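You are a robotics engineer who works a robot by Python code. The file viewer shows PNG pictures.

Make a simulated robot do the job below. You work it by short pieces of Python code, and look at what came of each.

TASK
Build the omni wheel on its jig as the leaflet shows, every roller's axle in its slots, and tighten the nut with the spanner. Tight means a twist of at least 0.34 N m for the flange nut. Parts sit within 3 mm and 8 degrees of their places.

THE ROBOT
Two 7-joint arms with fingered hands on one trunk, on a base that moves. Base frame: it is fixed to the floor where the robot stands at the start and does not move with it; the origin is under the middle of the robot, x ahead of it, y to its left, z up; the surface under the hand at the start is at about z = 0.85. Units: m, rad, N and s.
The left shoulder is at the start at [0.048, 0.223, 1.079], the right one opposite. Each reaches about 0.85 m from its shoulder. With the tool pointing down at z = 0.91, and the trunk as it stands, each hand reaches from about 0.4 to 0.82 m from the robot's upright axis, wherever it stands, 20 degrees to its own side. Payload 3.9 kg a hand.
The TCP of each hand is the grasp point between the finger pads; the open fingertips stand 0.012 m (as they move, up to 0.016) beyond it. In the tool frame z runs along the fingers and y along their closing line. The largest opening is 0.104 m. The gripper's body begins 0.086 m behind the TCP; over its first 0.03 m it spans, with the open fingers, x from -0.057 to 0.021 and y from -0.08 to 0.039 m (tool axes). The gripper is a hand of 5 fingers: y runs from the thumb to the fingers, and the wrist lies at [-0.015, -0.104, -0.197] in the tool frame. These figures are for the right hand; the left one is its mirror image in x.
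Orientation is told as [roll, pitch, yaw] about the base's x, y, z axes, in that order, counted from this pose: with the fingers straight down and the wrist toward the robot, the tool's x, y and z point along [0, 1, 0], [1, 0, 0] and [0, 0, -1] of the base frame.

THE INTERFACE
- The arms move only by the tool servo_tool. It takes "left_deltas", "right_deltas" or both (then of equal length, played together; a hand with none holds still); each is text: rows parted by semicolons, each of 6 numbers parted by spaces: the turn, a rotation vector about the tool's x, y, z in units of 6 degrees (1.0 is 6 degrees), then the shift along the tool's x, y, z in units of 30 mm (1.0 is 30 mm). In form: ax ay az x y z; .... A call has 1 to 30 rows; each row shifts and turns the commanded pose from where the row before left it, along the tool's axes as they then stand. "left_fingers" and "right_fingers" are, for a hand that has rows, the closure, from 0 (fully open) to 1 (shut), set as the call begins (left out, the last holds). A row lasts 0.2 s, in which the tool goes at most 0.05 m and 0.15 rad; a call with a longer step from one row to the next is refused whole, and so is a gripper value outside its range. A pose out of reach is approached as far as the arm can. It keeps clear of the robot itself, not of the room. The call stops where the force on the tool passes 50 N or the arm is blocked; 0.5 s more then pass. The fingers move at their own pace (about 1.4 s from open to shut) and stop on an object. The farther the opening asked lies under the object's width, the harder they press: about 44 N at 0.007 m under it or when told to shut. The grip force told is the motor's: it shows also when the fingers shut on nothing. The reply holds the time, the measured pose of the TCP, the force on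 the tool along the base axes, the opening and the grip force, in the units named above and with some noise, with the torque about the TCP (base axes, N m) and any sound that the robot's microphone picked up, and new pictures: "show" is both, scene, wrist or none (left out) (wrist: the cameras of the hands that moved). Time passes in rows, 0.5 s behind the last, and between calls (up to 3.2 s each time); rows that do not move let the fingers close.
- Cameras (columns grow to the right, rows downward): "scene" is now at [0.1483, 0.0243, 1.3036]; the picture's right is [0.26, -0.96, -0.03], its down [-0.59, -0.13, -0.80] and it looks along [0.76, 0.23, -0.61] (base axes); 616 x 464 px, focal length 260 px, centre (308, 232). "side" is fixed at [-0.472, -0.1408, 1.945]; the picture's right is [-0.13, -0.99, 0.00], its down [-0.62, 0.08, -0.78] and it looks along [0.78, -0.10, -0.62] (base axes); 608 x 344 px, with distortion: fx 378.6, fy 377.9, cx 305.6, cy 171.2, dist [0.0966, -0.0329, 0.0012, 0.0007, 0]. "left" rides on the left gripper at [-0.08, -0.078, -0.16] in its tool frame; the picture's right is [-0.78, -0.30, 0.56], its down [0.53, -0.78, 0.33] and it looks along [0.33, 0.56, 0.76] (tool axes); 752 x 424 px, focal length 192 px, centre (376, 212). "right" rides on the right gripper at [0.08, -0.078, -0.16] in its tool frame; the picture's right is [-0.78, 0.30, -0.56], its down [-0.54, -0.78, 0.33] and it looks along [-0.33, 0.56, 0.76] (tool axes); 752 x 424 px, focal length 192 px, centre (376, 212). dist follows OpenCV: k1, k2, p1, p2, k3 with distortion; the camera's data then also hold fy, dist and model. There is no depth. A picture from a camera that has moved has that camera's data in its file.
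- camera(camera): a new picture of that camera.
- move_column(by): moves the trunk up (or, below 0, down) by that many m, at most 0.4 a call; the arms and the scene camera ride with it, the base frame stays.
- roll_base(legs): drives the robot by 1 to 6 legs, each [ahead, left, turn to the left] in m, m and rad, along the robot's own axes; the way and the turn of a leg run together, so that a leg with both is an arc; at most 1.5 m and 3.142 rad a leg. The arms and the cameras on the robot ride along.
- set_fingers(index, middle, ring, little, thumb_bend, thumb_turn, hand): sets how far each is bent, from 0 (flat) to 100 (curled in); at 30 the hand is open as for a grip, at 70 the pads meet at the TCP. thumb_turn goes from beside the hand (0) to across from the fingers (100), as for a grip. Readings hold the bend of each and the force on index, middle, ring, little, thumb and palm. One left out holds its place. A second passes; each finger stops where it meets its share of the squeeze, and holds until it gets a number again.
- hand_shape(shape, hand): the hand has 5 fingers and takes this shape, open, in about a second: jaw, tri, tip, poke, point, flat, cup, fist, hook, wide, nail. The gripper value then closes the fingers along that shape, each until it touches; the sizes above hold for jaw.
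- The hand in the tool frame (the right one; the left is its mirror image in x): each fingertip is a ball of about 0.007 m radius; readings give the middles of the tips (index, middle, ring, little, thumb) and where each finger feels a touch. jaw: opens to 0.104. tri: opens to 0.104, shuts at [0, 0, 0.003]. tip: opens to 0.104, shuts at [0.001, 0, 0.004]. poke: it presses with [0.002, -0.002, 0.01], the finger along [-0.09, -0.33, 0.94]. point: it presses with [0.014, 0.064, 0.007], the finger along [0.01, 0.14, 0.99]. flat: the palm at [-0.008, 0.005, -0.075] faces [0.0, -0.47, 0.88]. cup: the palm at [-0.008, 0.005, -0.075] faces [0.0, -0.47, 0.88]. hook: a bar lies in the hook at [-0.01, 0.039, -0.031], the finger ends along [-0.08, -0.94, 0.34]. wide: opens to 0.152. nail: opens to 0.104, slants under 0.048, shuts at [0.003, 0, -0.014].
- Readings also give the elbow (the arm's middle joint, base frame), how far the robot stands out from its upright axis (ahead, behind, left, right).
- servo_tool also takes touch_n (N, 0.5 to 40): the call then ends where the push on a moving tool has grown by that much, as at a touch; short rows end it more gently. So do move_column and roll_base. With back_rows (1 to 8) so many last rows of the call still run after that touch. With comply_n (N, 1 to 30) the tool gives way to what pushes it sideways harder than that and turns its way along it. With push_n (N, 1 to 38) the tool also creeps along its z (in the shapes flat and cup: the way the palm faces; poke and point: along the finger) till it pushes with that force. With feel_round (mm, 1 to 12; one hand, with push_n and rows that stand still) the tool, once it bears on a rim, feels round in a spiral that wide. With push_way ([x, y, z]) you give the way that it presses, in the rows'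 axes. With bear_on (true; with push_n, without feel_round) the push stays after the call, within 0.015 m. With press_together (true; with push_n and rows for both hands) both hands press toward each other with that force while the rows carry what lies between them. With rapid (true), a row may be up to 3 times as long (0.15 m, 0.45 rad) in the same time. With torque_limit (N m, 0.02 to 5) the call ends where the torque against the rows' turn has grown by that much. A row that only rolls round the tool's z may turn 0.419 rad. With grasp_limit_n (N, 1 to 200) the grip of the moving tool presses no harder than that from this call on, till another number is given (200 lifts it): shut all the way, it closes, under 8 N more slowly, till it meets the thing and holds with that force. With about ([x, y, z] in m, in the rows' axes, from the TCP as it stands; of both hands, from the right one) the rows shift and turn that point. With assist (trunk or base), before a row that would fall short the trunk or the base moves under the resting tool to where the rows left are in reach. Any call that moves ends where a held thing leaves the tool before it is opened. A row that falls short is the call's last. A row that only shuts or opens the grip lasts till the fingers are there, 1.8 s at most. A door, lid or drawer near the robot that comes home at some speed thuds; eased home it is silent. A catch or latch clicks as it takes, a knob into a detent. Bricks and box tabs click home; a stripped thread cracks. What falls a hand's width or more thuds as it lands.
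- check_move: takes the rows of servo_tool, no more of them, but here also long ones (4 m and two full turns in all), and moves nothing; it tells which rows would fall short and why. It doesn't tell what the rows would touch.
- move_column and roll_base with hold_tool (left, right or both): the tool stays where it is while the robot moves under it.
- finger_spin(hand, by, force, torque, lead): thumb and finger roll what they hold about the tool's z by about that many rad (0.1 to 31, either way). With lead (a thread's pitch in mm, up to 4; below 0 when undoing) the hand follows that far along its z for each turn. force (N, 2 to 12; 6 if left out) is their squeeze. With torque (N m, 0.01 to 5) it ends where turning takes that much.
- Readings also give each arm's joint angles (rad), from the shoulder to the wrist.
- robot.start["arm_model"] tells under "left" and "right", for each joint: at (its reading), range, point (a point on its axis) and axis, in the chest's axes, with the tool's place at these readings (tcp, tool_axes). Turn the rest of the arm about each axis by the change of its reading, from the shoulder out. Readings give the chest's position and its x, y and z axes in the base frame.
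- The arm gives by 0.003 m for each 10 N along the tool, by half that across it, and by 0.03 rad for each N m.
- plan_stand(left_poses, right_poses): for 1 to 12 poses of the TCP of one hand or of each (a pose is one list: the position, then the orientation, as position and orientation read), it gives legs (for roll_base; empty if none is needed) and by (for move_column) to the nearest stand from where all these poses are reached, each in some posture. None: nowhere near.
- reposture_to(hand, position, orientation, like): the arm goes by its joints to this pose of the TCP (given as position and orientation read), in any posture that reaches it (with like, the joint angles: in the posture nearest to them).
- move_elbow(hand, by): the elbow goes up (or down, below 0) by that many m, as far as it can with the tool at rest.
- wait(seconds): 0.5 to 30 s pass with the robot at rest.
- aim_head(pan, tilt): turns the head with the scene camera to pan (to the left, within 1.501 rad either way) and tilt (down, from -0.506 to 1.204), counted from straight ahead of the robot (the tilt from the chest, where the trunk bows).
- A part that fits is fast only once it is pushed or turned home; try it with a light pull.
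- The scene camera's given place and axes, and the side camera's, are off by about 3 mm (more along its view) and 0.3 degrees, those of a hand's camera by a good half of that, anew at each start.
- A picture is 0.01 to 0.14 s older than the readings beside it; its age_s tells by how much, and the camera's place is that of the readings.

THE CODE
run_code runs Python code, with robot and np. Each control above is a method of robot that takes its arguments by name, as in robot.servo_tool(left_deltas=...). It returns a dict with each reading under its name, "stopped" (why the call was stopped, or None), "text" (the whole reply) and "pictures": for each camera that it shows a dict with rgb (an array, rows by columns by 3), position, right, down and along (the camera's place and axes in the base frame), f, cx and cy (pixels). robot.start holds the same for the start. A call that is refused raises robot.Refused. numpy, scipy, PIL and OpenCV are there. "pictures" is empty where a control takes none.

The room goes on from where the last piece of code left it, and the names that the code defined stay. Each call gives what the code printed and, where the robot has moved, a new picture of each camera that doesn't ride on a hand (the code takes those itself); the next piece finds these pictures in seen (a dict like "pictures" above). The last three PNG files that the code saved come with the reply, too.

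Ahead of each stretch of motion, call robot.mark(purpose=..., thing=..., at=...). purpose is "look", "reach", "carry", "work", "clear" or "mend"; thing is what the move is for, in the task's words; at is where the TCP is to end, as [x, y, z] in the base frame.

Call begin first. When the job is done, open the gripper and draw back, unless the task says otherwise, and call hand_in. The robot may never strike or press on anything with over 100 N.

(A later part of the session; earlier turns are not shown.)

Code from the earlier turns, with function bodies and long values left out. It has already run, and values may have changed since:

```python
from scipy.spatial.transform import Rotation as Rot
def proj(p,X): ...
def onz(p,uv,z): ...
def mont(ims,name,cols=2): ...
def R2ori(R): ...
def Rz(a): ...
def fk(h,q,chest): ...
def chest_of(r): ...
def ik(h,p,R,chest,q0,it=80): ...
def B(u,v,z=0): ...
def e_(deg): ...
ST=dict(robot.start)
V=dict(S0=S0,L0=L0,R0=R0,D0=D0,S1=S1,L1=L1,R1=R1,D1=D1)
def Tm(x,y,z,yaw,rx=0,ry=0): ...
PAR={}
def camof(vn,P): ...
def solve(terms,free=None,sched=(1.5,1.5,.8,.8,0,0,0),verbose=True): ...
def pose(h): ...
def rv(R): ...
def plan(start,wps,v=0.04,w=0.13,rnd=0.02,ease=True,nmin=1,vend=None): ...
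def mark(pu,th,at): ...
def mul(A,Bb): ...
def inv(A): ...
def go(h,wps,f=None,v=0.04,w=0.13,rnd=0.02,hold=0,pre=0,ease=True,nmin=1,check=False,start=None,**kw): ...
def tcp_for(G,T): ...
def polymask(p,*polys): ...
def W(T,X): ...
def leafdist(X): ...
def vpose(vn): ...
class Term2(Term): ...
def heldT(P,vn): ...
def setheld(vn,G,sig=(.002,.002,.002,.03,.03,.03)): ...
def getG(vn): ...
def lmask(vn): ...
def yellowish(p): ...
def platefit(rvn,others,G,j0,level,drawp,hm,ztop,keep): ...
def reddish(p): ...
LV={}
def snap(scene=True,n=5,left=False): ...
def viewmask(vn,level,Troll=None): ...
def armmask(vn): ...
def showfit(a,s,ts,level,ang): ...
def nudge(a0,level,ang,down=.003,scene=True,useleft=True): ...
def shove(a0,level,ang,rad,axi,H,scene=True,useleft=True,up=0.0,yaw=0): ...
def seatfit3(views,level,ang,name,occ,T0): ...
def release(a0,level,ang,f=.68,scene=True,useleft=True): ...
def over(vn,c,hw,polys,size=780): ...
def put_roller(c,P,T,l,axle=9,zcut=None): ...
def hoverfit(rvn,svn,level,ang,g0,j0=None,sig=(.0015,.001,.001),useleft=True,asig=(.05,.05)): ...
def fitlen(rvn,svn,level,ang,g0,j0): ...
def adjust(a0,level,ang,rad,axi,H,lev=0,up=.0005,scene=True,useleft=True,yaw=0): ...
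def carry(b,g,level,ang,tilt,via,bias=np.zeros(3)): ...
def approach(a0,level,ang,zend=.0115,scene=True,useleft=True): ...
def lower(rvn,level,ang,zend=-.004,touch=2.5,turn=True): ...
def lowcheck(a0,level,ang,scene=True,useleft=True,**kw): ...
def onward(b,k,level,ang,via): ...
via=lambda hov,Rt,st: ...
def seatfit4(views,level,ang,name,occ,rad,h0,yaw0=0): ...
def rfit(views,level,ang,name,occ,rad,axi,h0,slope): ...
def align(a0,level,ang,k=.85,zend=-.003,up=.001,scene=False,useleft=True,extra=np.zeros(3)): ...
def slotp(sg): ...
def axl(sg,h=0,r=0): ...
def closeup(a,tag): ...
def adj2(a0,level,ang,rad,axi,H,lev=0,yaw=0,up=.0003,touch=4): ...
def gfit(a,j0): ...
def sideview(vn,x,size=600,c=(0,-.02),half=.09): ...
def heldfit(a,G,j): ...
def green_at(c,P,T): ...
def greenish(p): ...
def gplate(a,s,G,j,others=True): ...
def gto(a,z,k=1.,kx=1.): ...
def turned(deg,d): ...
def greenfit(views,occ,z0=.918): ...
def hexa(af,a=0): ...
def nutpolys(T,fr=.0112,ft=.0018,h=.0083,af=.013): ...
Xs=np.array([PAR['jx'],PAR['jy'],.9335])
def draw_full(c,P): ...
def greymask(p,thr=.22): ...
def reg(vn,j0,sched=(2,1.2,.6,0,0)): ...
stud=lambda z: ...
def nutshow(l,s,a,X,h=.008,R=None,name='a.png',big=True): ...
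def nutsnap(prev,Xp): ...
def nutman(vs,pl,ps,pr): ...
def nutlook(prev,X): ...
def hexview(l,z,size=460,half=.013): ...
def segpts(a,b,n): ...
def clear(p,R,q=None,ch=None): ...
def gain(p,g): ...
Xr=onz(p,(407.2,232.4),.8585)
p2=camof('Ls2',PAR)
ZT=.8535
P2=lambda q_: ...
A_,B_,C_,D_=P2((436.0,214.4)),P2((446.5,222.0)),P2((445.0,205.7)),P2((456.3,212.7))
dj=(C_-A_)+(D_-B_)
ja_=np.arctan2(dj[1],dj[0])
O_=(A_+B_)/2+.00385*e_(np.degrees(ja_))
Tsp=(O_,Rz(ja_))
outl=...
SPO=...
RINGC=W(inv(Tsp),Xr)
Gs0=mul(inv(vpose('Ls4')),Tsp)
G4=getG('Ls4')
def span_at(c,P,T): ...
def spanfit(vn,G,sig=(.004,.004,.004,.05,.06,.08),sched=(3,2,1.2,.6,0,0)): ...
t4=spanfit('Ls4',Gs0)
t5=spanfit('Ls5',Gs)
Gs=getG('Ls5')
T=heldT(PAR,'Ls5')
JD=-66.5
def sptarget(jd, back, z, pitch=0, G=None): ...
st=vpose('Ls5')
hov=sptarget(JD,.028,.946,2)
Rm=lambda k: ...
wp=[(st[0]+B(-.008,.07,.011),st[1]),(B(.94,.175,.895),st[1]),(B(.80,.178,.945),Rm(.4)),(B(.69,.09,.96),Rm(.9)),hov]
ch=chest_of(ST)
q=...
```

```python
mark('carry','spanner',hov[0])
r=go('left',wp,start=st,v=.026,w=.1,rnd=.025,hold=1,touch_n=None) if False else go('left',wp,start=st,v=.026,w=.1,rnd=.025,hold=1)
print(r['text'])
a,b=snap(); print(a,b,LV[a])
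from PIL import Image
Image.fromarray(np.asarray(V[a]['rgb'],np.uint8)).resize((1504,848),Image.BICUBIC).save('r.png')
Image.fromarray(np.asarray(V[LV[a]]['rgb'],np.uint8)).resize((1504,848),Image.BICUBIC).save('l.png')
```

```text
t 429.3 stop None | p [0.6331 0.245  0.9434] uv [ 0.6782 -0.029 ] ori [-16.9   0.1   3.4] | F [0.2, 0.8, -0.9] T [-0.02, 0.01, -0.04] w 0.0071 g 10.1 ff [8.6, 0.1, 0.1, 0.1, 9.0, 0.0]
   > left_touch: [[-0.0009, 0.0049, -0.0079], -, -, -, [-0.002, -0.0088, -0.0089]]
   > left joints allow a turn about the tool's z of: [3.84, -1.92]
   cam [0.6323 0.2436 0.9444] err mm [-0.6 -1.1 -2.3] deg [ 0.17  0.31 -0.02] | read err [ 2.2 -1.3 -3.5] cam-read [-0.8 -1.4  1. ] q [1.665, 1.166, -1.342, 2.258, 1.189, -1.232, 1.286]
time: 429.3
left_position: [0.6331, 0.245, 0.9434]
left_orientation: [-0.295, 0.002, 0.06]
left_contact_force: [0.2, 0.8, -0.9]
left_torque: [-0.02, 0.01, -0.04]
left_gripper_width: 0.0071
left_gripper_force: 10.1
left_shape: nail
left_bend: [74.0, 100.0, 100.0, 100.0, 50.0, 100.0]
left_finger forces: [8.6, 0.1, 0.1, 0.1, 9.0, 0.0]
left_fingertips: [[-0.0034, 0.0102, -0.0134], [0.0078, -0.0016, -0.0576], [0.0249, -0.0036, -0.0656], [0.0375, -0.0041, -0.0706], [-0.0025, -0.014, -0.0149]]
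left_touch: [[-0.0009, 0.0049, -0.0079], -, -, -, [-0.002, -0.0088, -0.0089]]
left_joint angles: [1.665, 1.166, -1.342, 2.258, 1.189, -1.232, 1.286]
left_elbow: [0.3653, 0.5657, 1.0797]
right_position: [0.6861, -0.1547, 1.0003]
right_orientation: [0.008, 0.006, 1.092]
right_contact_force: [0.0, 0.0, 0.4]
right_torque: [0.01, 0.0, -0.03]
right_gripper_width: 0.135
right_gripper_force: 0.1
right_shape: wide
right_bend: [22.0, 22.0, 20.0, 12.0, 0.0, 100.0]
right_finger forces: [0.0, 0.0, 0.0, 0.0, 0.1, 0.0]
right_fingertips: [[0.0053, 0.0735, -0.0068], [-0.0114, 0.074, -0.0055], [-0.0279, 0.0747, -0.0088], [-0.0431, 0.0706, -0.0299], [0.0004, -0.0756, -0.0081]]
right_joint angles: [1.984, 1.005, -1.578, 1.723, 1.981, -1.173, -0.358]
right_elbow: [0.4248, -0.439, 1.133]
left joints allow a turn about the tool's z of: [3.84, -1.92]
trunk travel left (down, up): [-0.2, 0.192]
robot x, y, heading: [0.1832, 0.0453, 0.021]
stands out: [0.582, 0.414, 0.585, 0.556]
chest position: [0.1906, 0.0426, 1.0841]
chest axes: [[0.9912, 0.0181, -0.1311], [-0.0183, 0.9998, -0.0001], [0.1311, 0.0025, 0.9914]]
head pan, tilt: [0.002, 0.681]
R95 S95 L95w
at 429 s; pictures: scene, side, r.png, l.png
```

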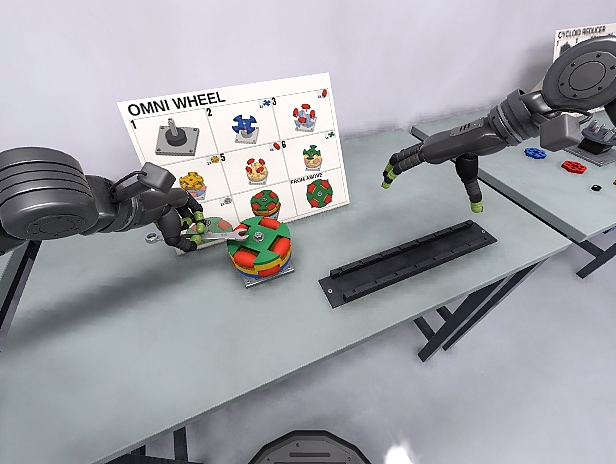

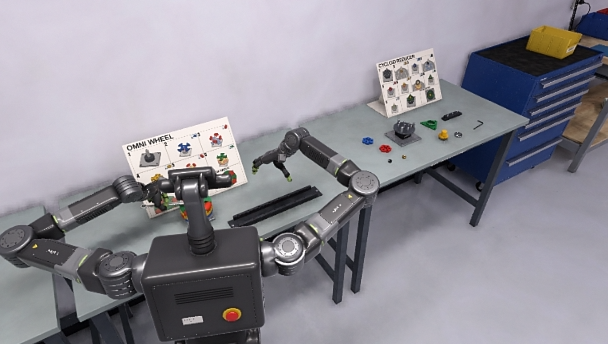

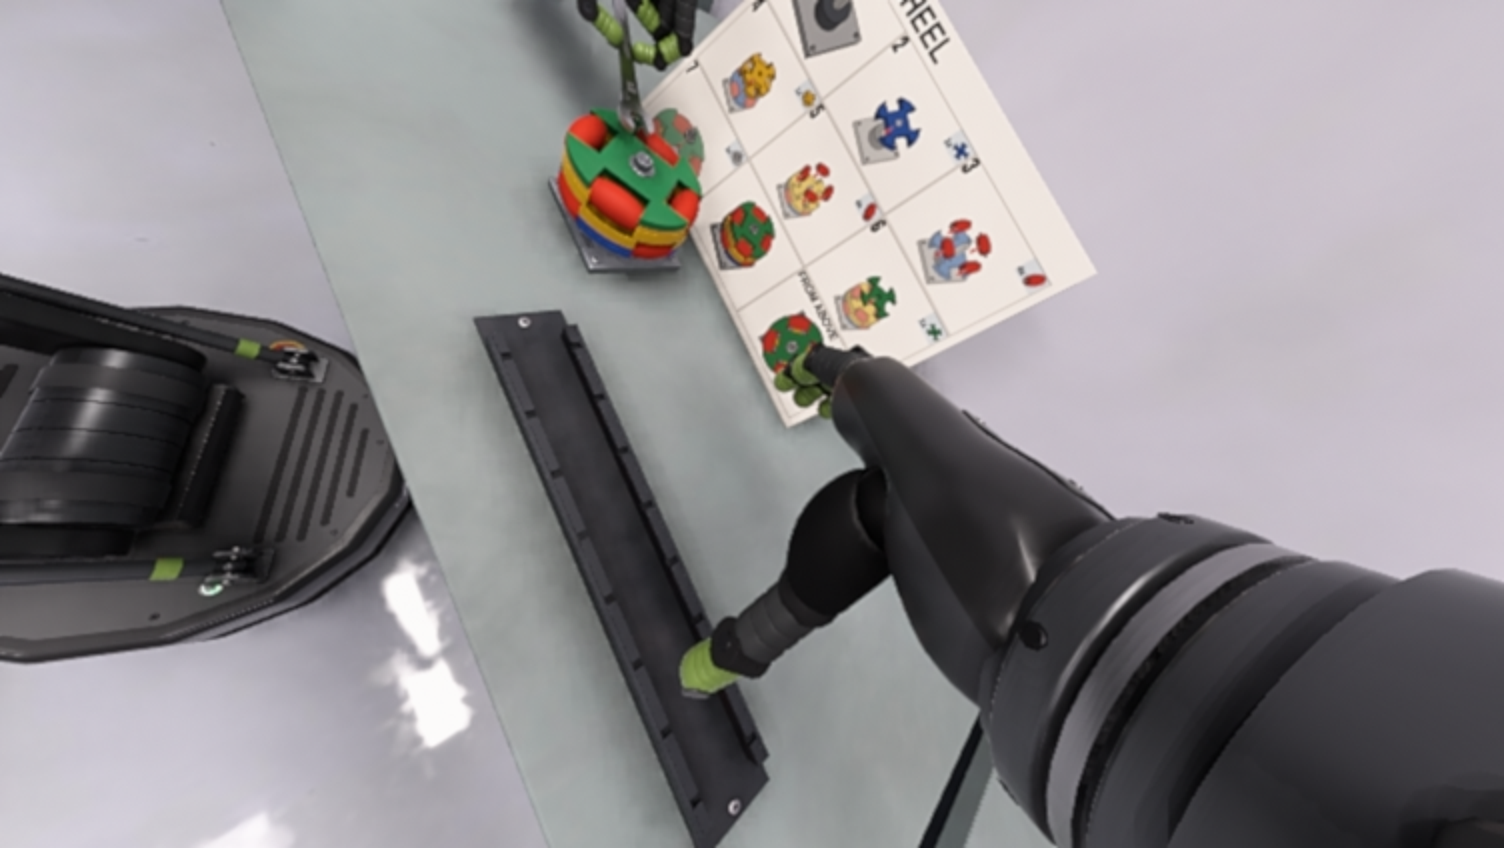

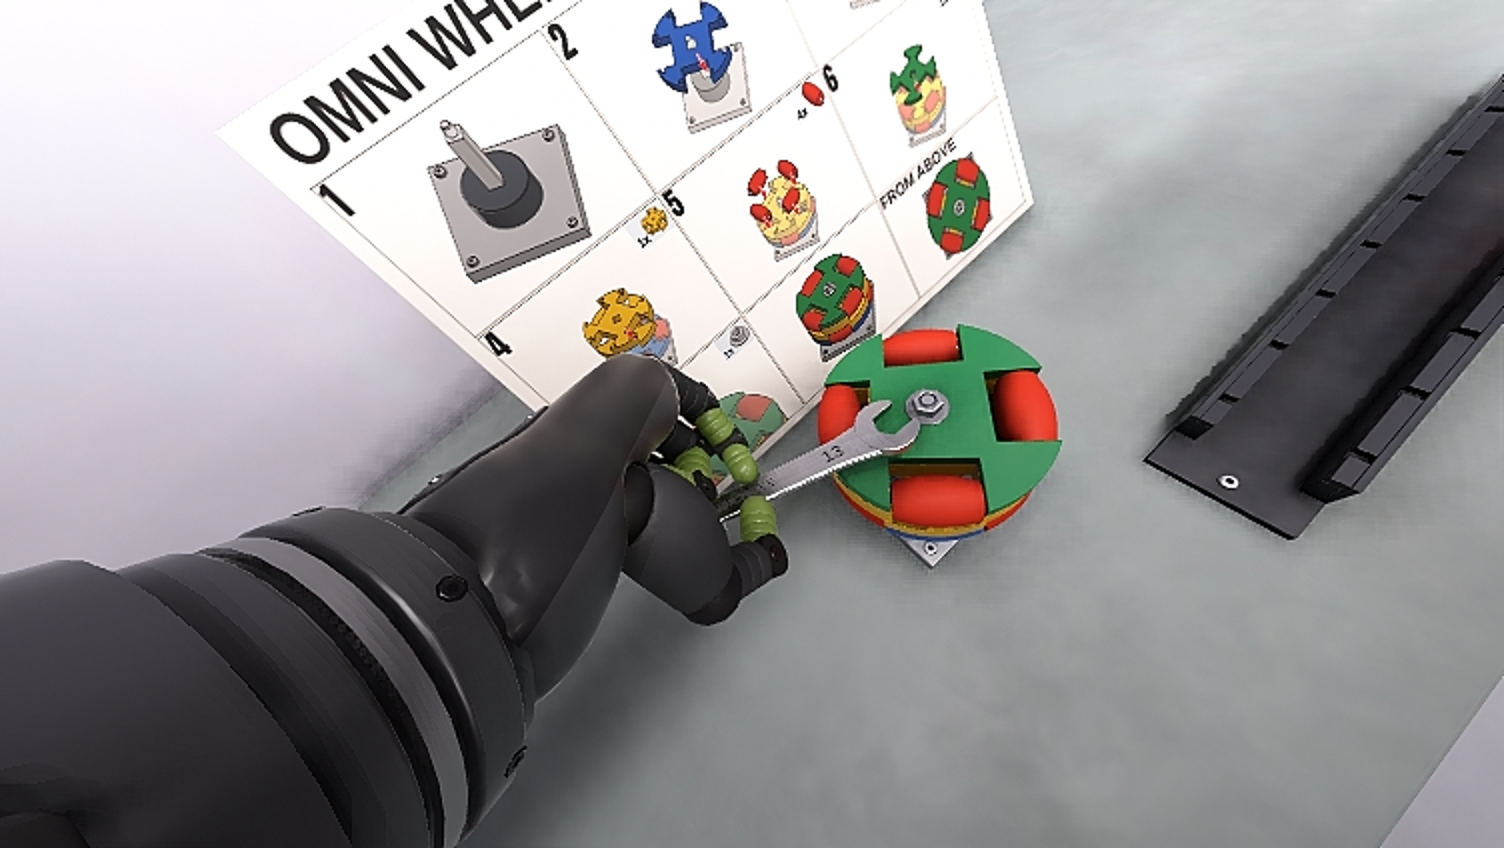

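```python
l=LV[a]
reg(a,np.array([-.002,-.0016,-.0006])); reg(b,np.array([.0005,-.0006,-.0004])); reg(l,np.array([.0012,.0005,-.0005]))
Tw=mul(vpose(l),Gs); print('\n',Tw[0],np.degrees(np.arctan2(Tw[1][1,0],Tw[1][0,0])),Tw[1][:,2])
def sppolys(T,th=.0055):
    return [(W(T,np.c_[SPO,np.zeros(len(SPO))]),(255,0,255)),(W(T,np.c_[SPO,np.full(len(SPO),-th)]),(0,255,255))]
Tn=(np.r_[Xs[:2],.9247],Rz(np.radians(-6.5)))
c=(Tw[0]+Xs)/2
ims=[over(v,c,hw,sppolys(Tw)+nutpolys(Tn),700) for v,hw in ((l,36),(a,24),(b,24))]
mont(ims,'m.png',3)
ims=[over(v,c,hw,[],700) for v,hw in ((l,36),(a,24),(b,24))]
mont(ims,'m2.png',3)
```

```text
R95 [-1.8 -1.5 -0.8]; S95 [ 0.2 -0.9  0.2]; L95w [ 0.7  0.2 -0.4]; 
 [0.64489724 0.17106766 0.94300759] -66.5206321867423 [ 0.01051191 -0.03750252  0.99924124]
at 429 s; pictures: none, as the robot has not moved
```

```python
import os
print(os.getcwd(), [ (f,os.path.getmtime(f)) for f in ('m.png','m2.png','r.png','l.png') if os.path.exists(f)])
print(mont.__globals__['Image'])
```

```text
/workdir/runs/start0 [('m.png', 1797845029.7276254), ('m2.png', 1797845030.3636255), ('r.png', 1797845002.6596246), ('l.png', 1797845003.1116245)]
at 429 s; pictures: none, as the robot has not moved
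```

View /workdir/runs/start0/m.png

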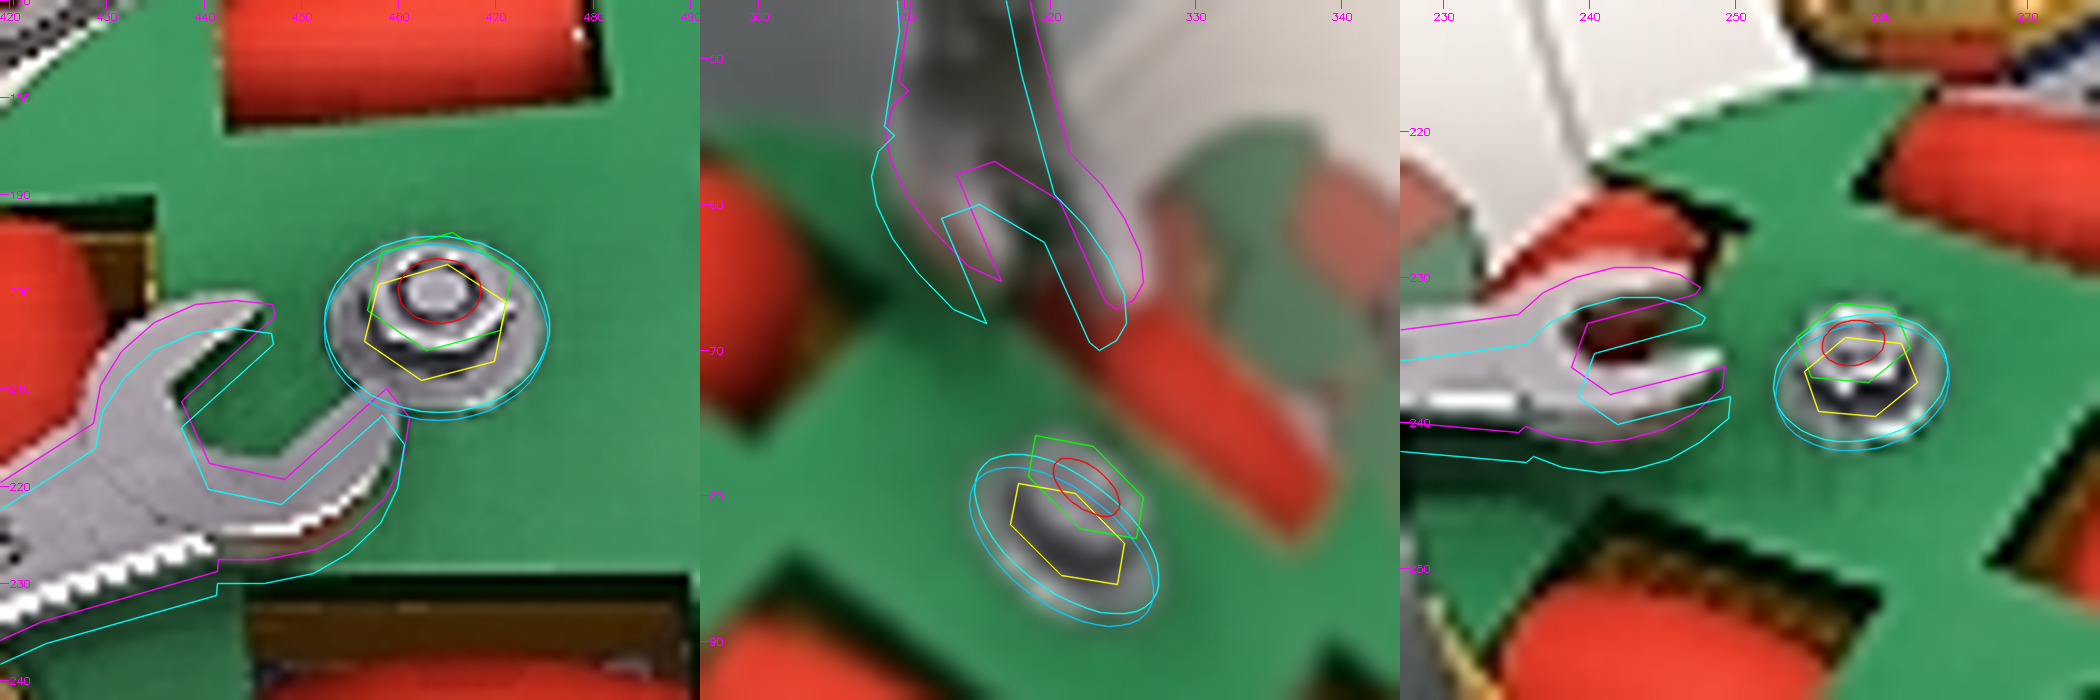

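View /workdir/runs/start0/m2.png

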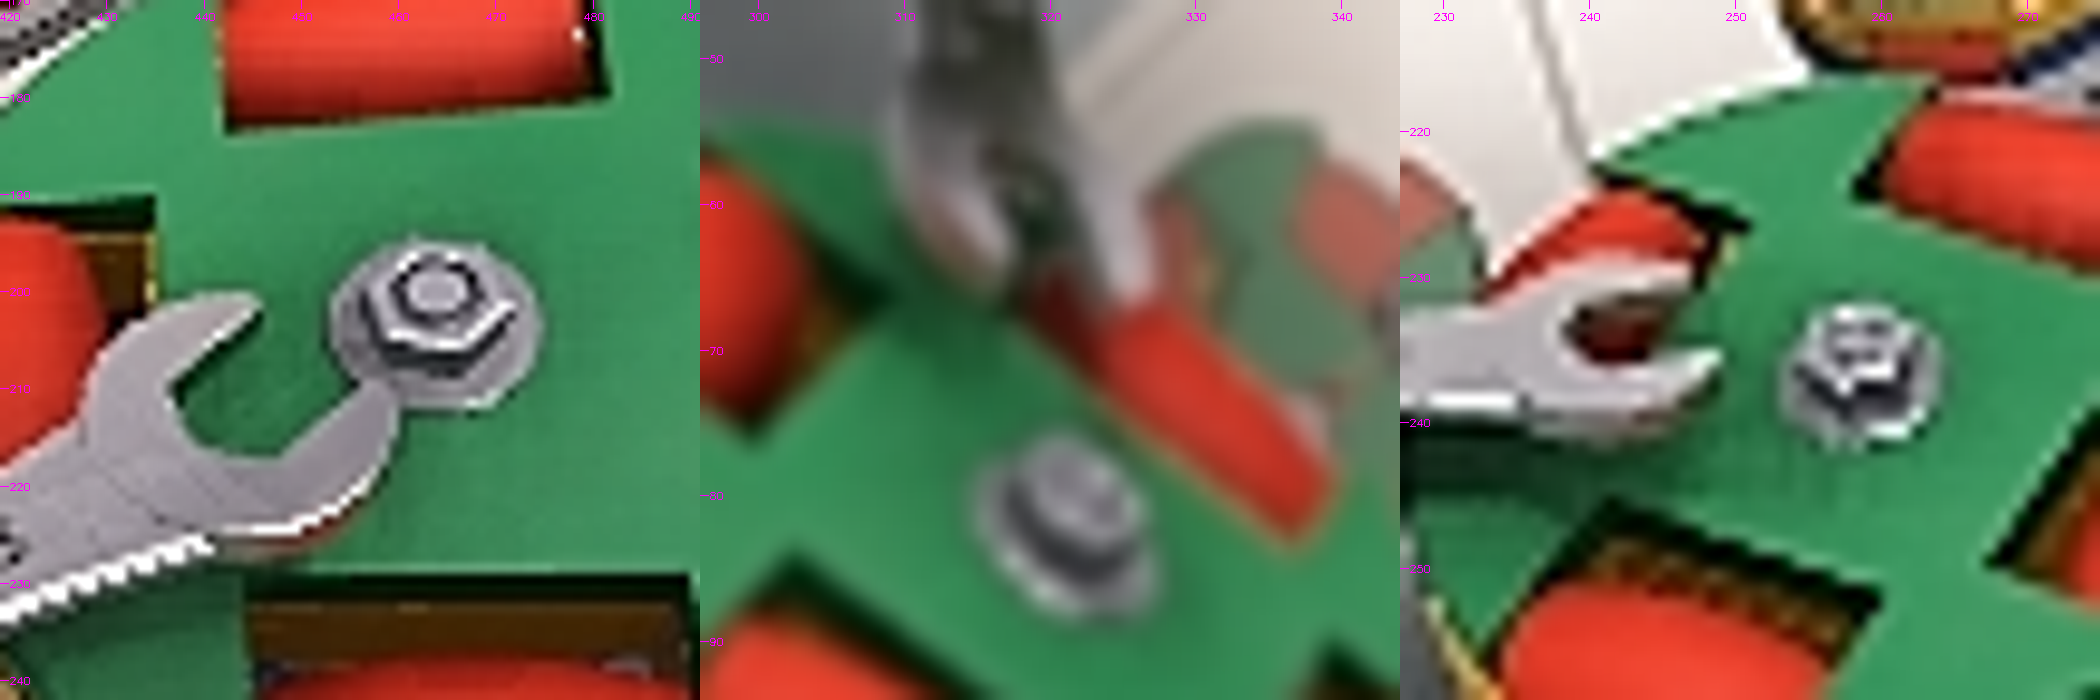

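```python
from scipy.optimize import least_squares
def offsolve(X,obs):
    def f(d): return np.concatenate([proj(camof(v,PAR),X+d)-proj(camof(v,PAR),X)-np.array(o) for v,o in obs])
    s=least_squares(f,np.zeros(3)); return s.x,s.fun
d,res=offsolve(Tw[0],[(l,(-1.0,-.9)),(b,(-.5,-.8)),(a,(.5,-.2))]); print((d*1e3).round(1),res.round(2))
t=spanfit(l,Gs); G1=getG(l); T1=mul(vpose(l),G1); print(T1[0],np.degrees(np.arctan2(T1[1][1,0],T1[1][0,0])),T1[1][:,2])
T2=(Tw[0]+d,Tw[1])
c2=Tw[0]-.03*e_(-81)
ims=[over(v,c2,hw,sppolys(T2)[:1]+[(sppolys(T1)[0][0],(255,255,0))],700) for v,hw in ((l,60),(a,40),(b,44))]
ims+=[hexview(l,.933,700),hexview(l,.9315,700),hexview(b,.933,700)]
mont(ims,'m.png',3)
```

```text
[0.9 0.6 0.7] [-0.04  0.04  0.19  0.17  0.18 -0.12]
L95wa 0.0252(16.1); L95wr 0.0346(29.0); L95ws -0.0137(35.9); L95wx -0.0696(0.5); L95wy 0.0086(0.8); L95wz 0.0206(1.5)
[0.64585042 0.17188043 0.94456935] -66.06893783594892 [ 0.02942648 -0.04113906  0.99872001]
at 429 s; pictures: none, as the robot has not moved
```

View /workdir/runs/start0/m.png

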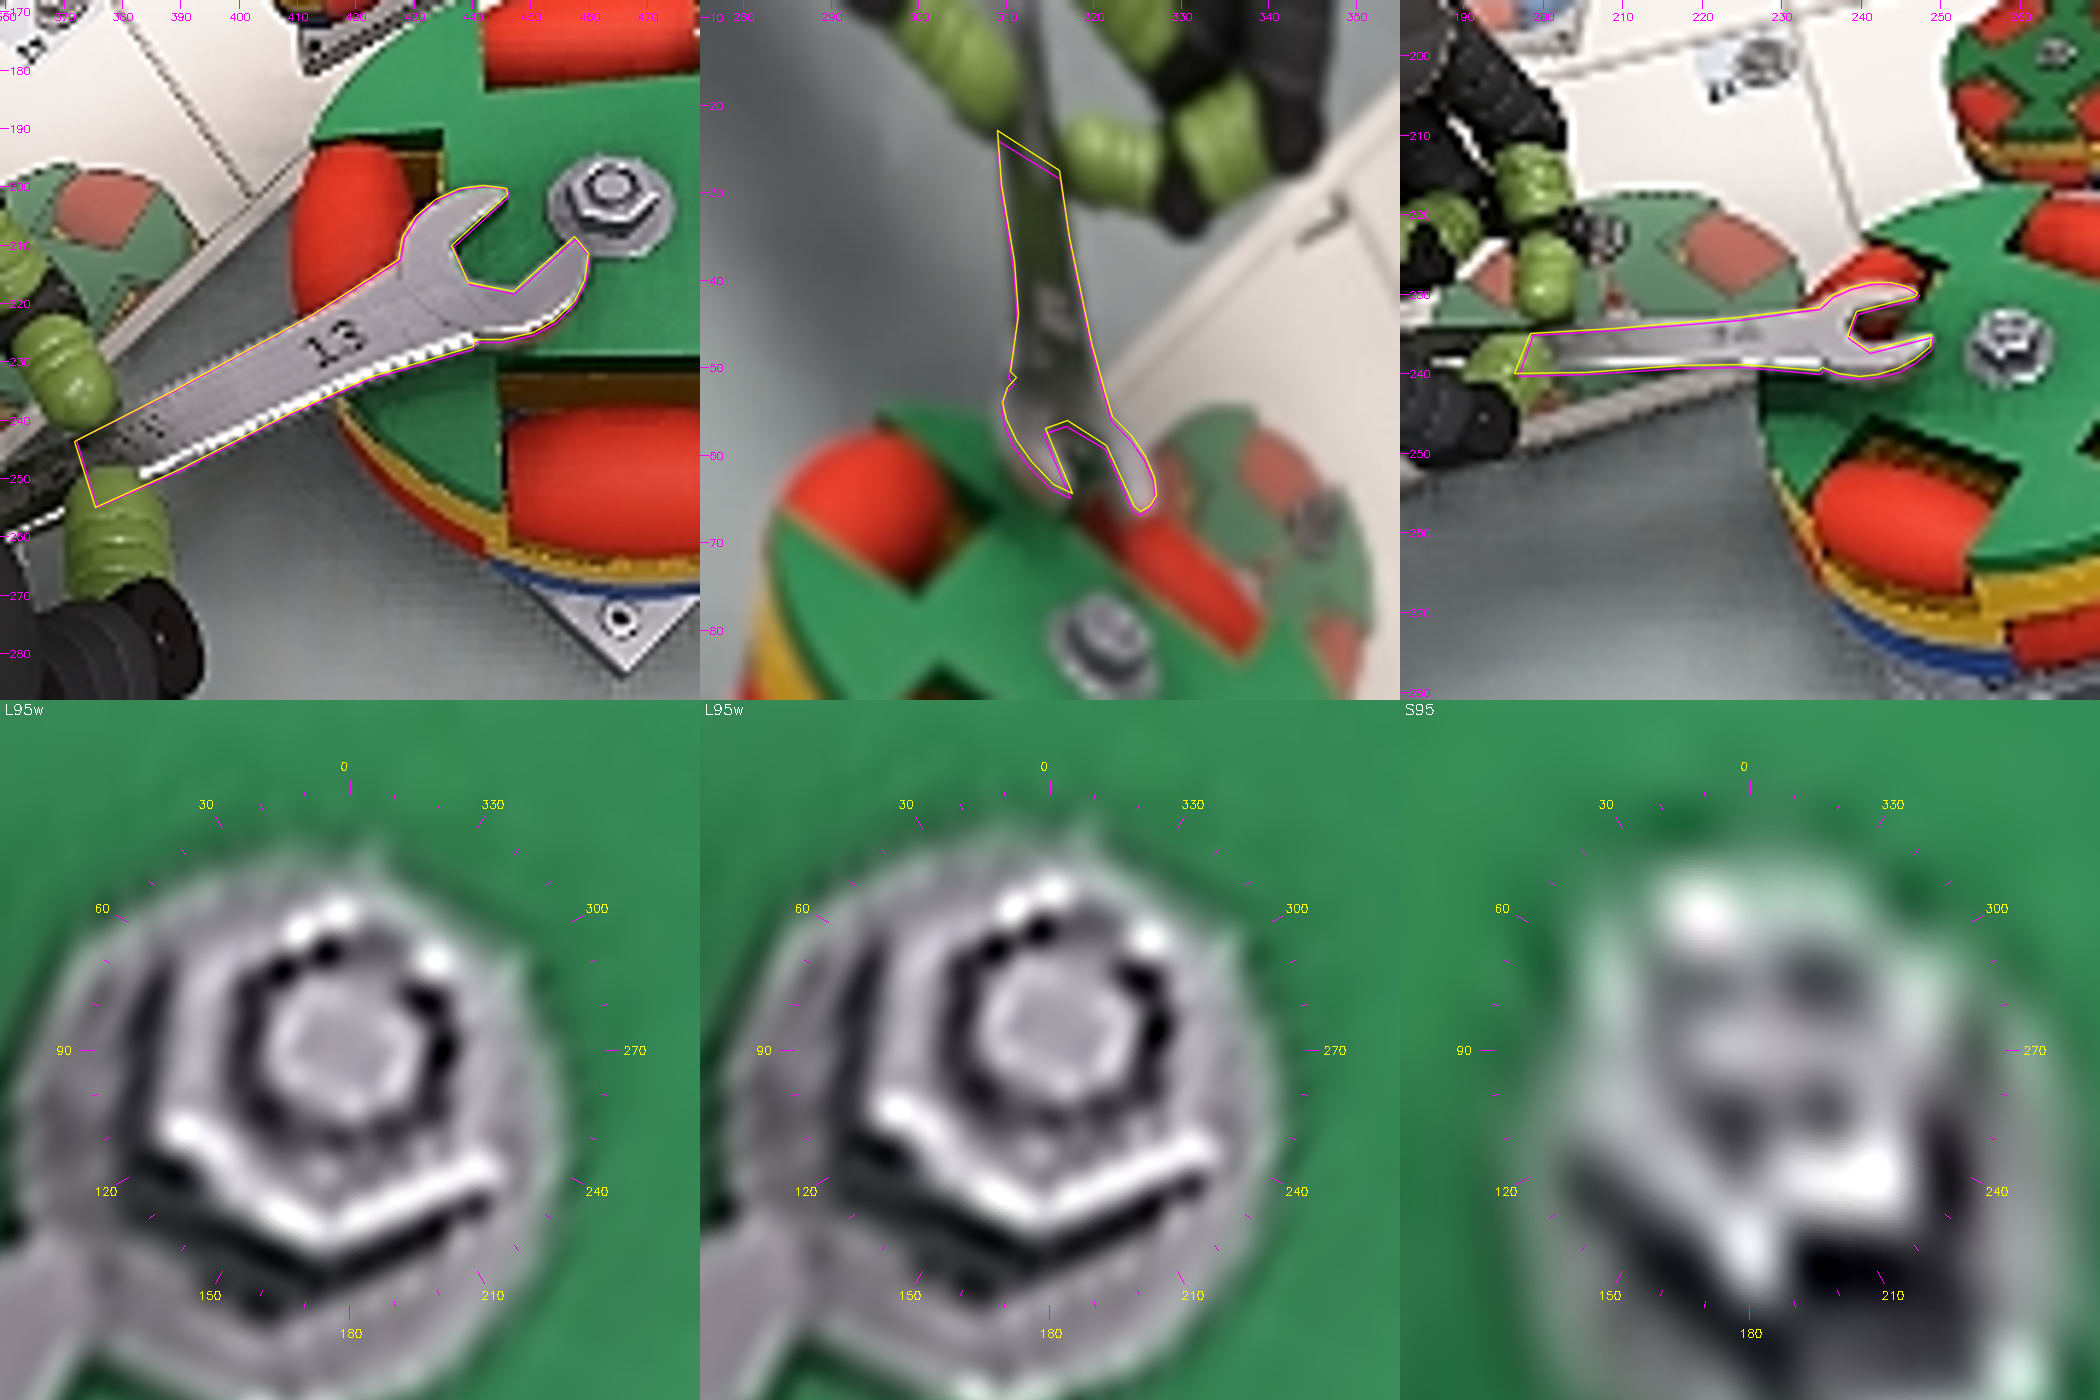

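```python
T12=((T1[0]+T2[0])/2,T1[1])
Gs1=mul(inv(vpose(l)),T12); print(Gs1[0])
tg=sptarget(JD,.0175,.9342,2.5,Gs1); st=vpose(l)
print(tg[0]-st[0],np.degrees(rv(tg[1]@st[1].T)))
mark('carry','spanner',tg[0])
r=go('left',[tg],start=st,v=.005,w=.02,hold=1,touch_n=4)
def spstate(G,draw=True):
    a,b=snap(); l=LV[a]
    reg(a,np.array([-.0018,-.0015,-.0008])); reg(b,np.array([.0003,-.0008,0])); reg(l,np.array([.0007,.0002,-.0004]))
    Tp=mul(vpose(l),G); spanfit(l,G,sig=(.002,.002,.001,.02,.02,.06)); G1=getG(l); T1=mul(vpose(l),G1)
    for nm,T in (('pred',Tp),('fit',T1)):
        jd=np.degrees(np.arctan2(T[1][1,0],T[1][0,0])); dd=(Xs-T[0])
        print(nm,T[0].round(4),'jd %.1f'%jd,'nut ahead %.1f left %.1f mm'%(1e3*dd@e_(jd),1e3*dd@e_(jd+90)),'normal',T[1][:,2].round(3))
    c=(T1[0]+Xs)/2
    ims=[over(v,c,hw,sppolys(T1)[:1],700) for v,hw in ((l,26),(a,18),(b,18))]+[over(v,c,hw,[],700) for v,hw in ((l,26),(a,18),(b,18))]
    mont(ims,'m.png',3); return a,b,l,G1,T1
a,b,l,G2,T2=spstate(Gs1)
```

```text
[-0.06952562  0.00862883  0.02106531]
[ 0.00371809 -0.00938274 -0.01007811] [ 0.10627346 -1.29802175 -0.47388883]
t 430.7 stop None | p [0.6382 0.2356 0.934 ] uv [ 0.6791 -0.0396] ori [-17.   -1.2   3.2] | F [-0.3, 0.0, -1.1] T [0.01, -0.05, 0.01] w 0.0071 g 10.6 ff [8.4, 0.1, 0.0, 0.1, 9.1, 0.0]
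   > left_touch: [[-0.0008, 0.0053, -0.0083], -, -, -, [-0.0015, -0.0092, -0.0095]]
   > left joints allow a turn about the tool's z of: [4.014, -1.92]
   cam [0.6355 0.2336 0.9361] err mm [-1.2 -0.9  2.3] deg [-0.06  0.15  0.35] | read err [ 1.4 -0.   0.7] cam-read [-2.7 -2.   2.1] q [1.639, 1.147, -1.354, 2.269, 1.122, -1.213, 1.321]
R96 [-1.7 -1.4 -1. ]; S96 [ 0.2 -0.9  0. ]; L96w [ 0.8  1.5 -1.1]; L96wa 0.0181(13.9); L96wr 0.0394(15.2); L96ws -0.0109(17.3); L96wx -0.0695(0.4); L96wy 0.0090(0.4); L96wz 0.0210(0.8)
pred [0.649  0.163  0.9354] jd -66.1 nut ahead 18.1 left -0.5 mm normal [ 0.009 -0.042  0.999]
fit [0.6494 0.1631 0.9355] jd -65.9 nut ahead 18.1 left -0.9 mm normal [ 0.016 -0.044  0.999]
at 431 s; pictures: scene, side
```

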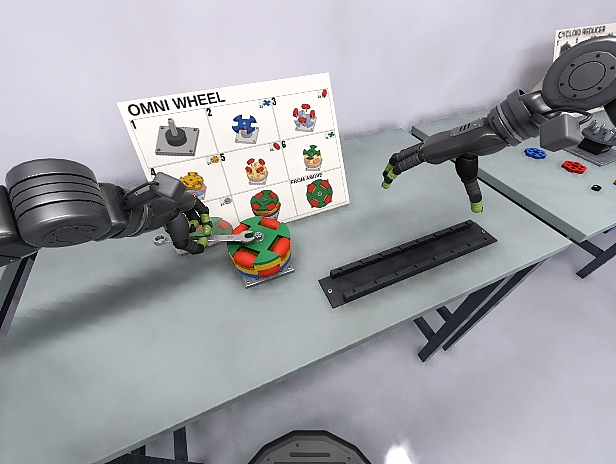

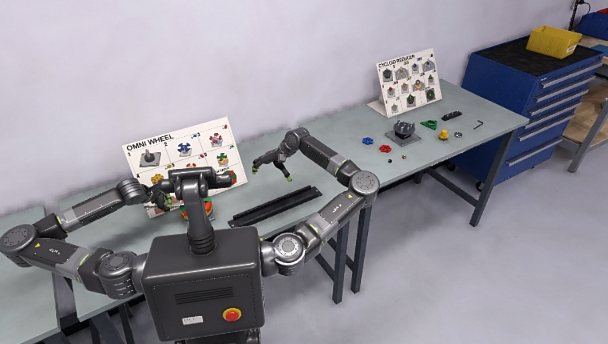

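View /workdir/runs/start0/m.png

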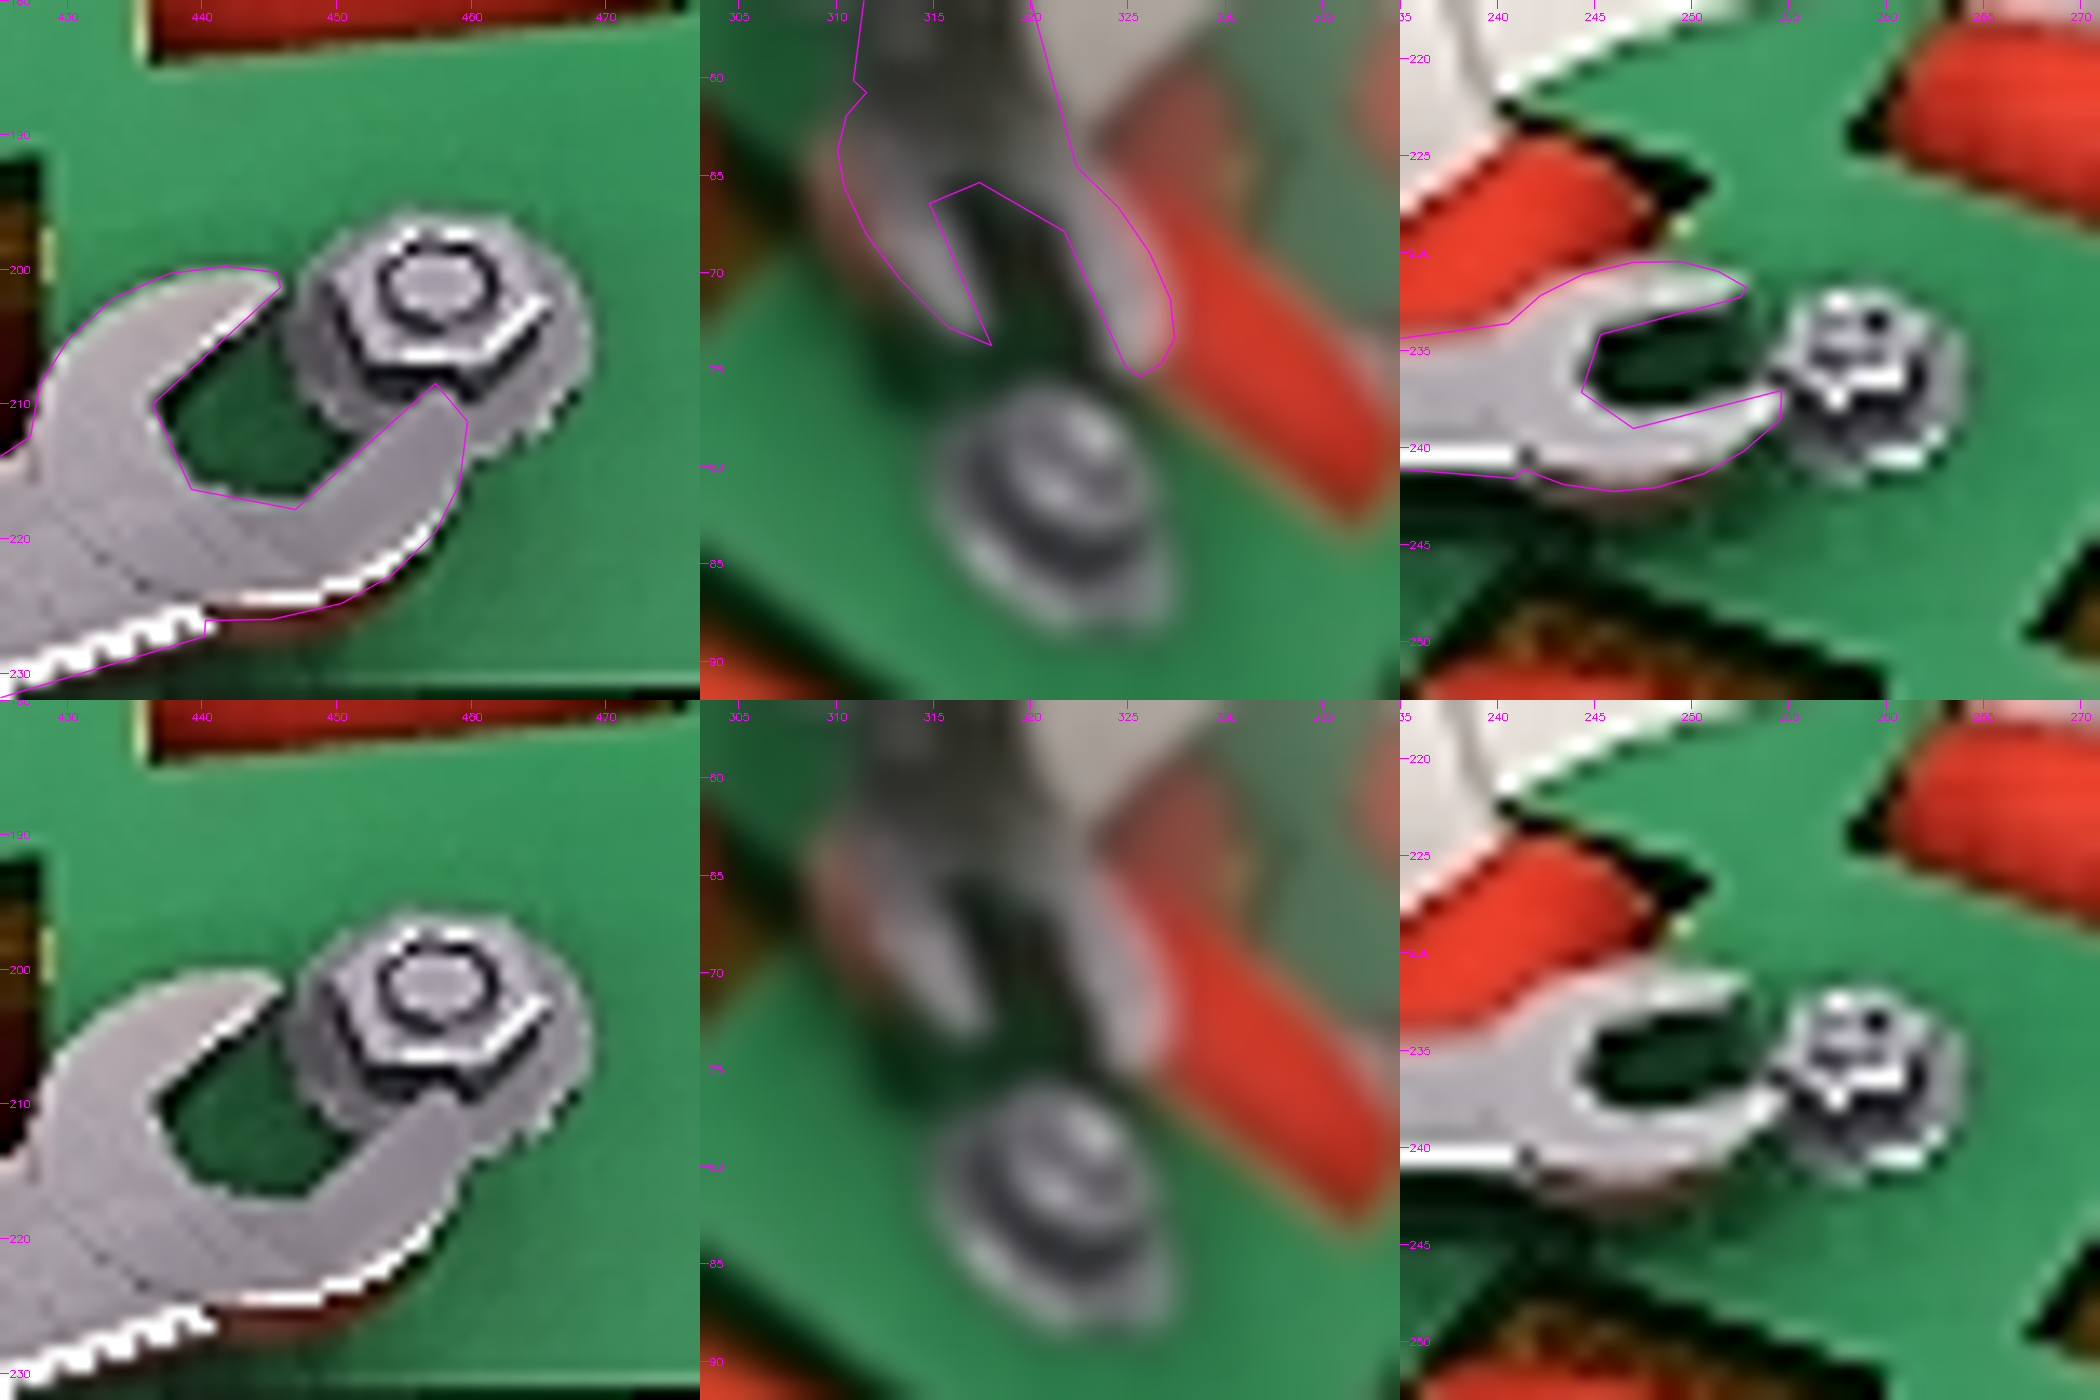

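```python
Gs2=((G2[0]+Gs1[0])/2,G2[1])
st=vpose(l); tg=sptarget(JD,.0142,.9338,2.5,Gs2); tg=(tg[0],tg[1])
# keep the present tilt, only correct yaw and position
Tc=mul(st,Gs2); Tt=(np.r_[Xs[:2],.9338]-.0142*e_(JD),Rz(np.radians(JD+65.9))@Tc[1]); tg=tcp_for(Gs2,Tt)
print(((tg[0]-st[0])*1e3).round(1),np.degrees(rv(tg[1]@st[1].T)))
mark('carry','spanner',tg[0])
r=go('left',[tg],start=st,v=.002,w=.02,hold=1,touch_n=3)
a,b,l,G3,T3=spstate(Gs2)
```

```text
[ 1.8 -3.7 -1.6] [-3.96922501e-16 -5.85054894e-18 -6.00000000e-01]
t 431.8 stop None | p [0.6387 0.2311 0.9326] uv [ 0.6778 -0.0439] ori [-17.   -1.1   2.7] | F [-0.3, 0.8, -1.2] T [0.03, -0.01, 0.01] w 0.0071 g 9.7 ff [8.5, 0.1, 0.1, 0.0, 9.1, 0.0]
   > left_touch: [[-0.0008, 0.005, -0.0085], -, -, -, [-0.0022, -0.0097, -0.0088]]
   > left joints allow a turn about the tool's z of: [4.014, -1.92]
   cam [0.6376 0.2318 0.9336] err mm [-0.5  0.4  0.2] deg [ 0.01 -0.08  0.15] | read err [-1.3 -0.8  0.2] cam-read [-1.1  0.7  1. ] q [1.632, 1.133, -1.358, 2.262, 1.115, -1.208, 1.319]
R97 [-1.9 -1.9 -0.5]; S97 [ 0.4 -0.8 -0.1]; L97w [ 0.7 -0.  -1. ]; L97wa 0.0155(14.0); L97wr 0.0450(16.5); L97ws -0.0087(18.1); L97wx -0.0696(0.4); L97wy 0.0088(0.5); L97wz 0.0208(0.8)
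pred [0.6506 0.1596 0.9329] jd -66.3 nut ahead 14.4 left -0.5 mm normal [ 0.015 -0.045  0.999]
fit [0.6506 0.1596 0.9332] jd -66.3 nut ahead 14.4 left -0.6 mm normal [ 0.021 -0.047  0.999]
at 432 s; pictures: scene, side
```

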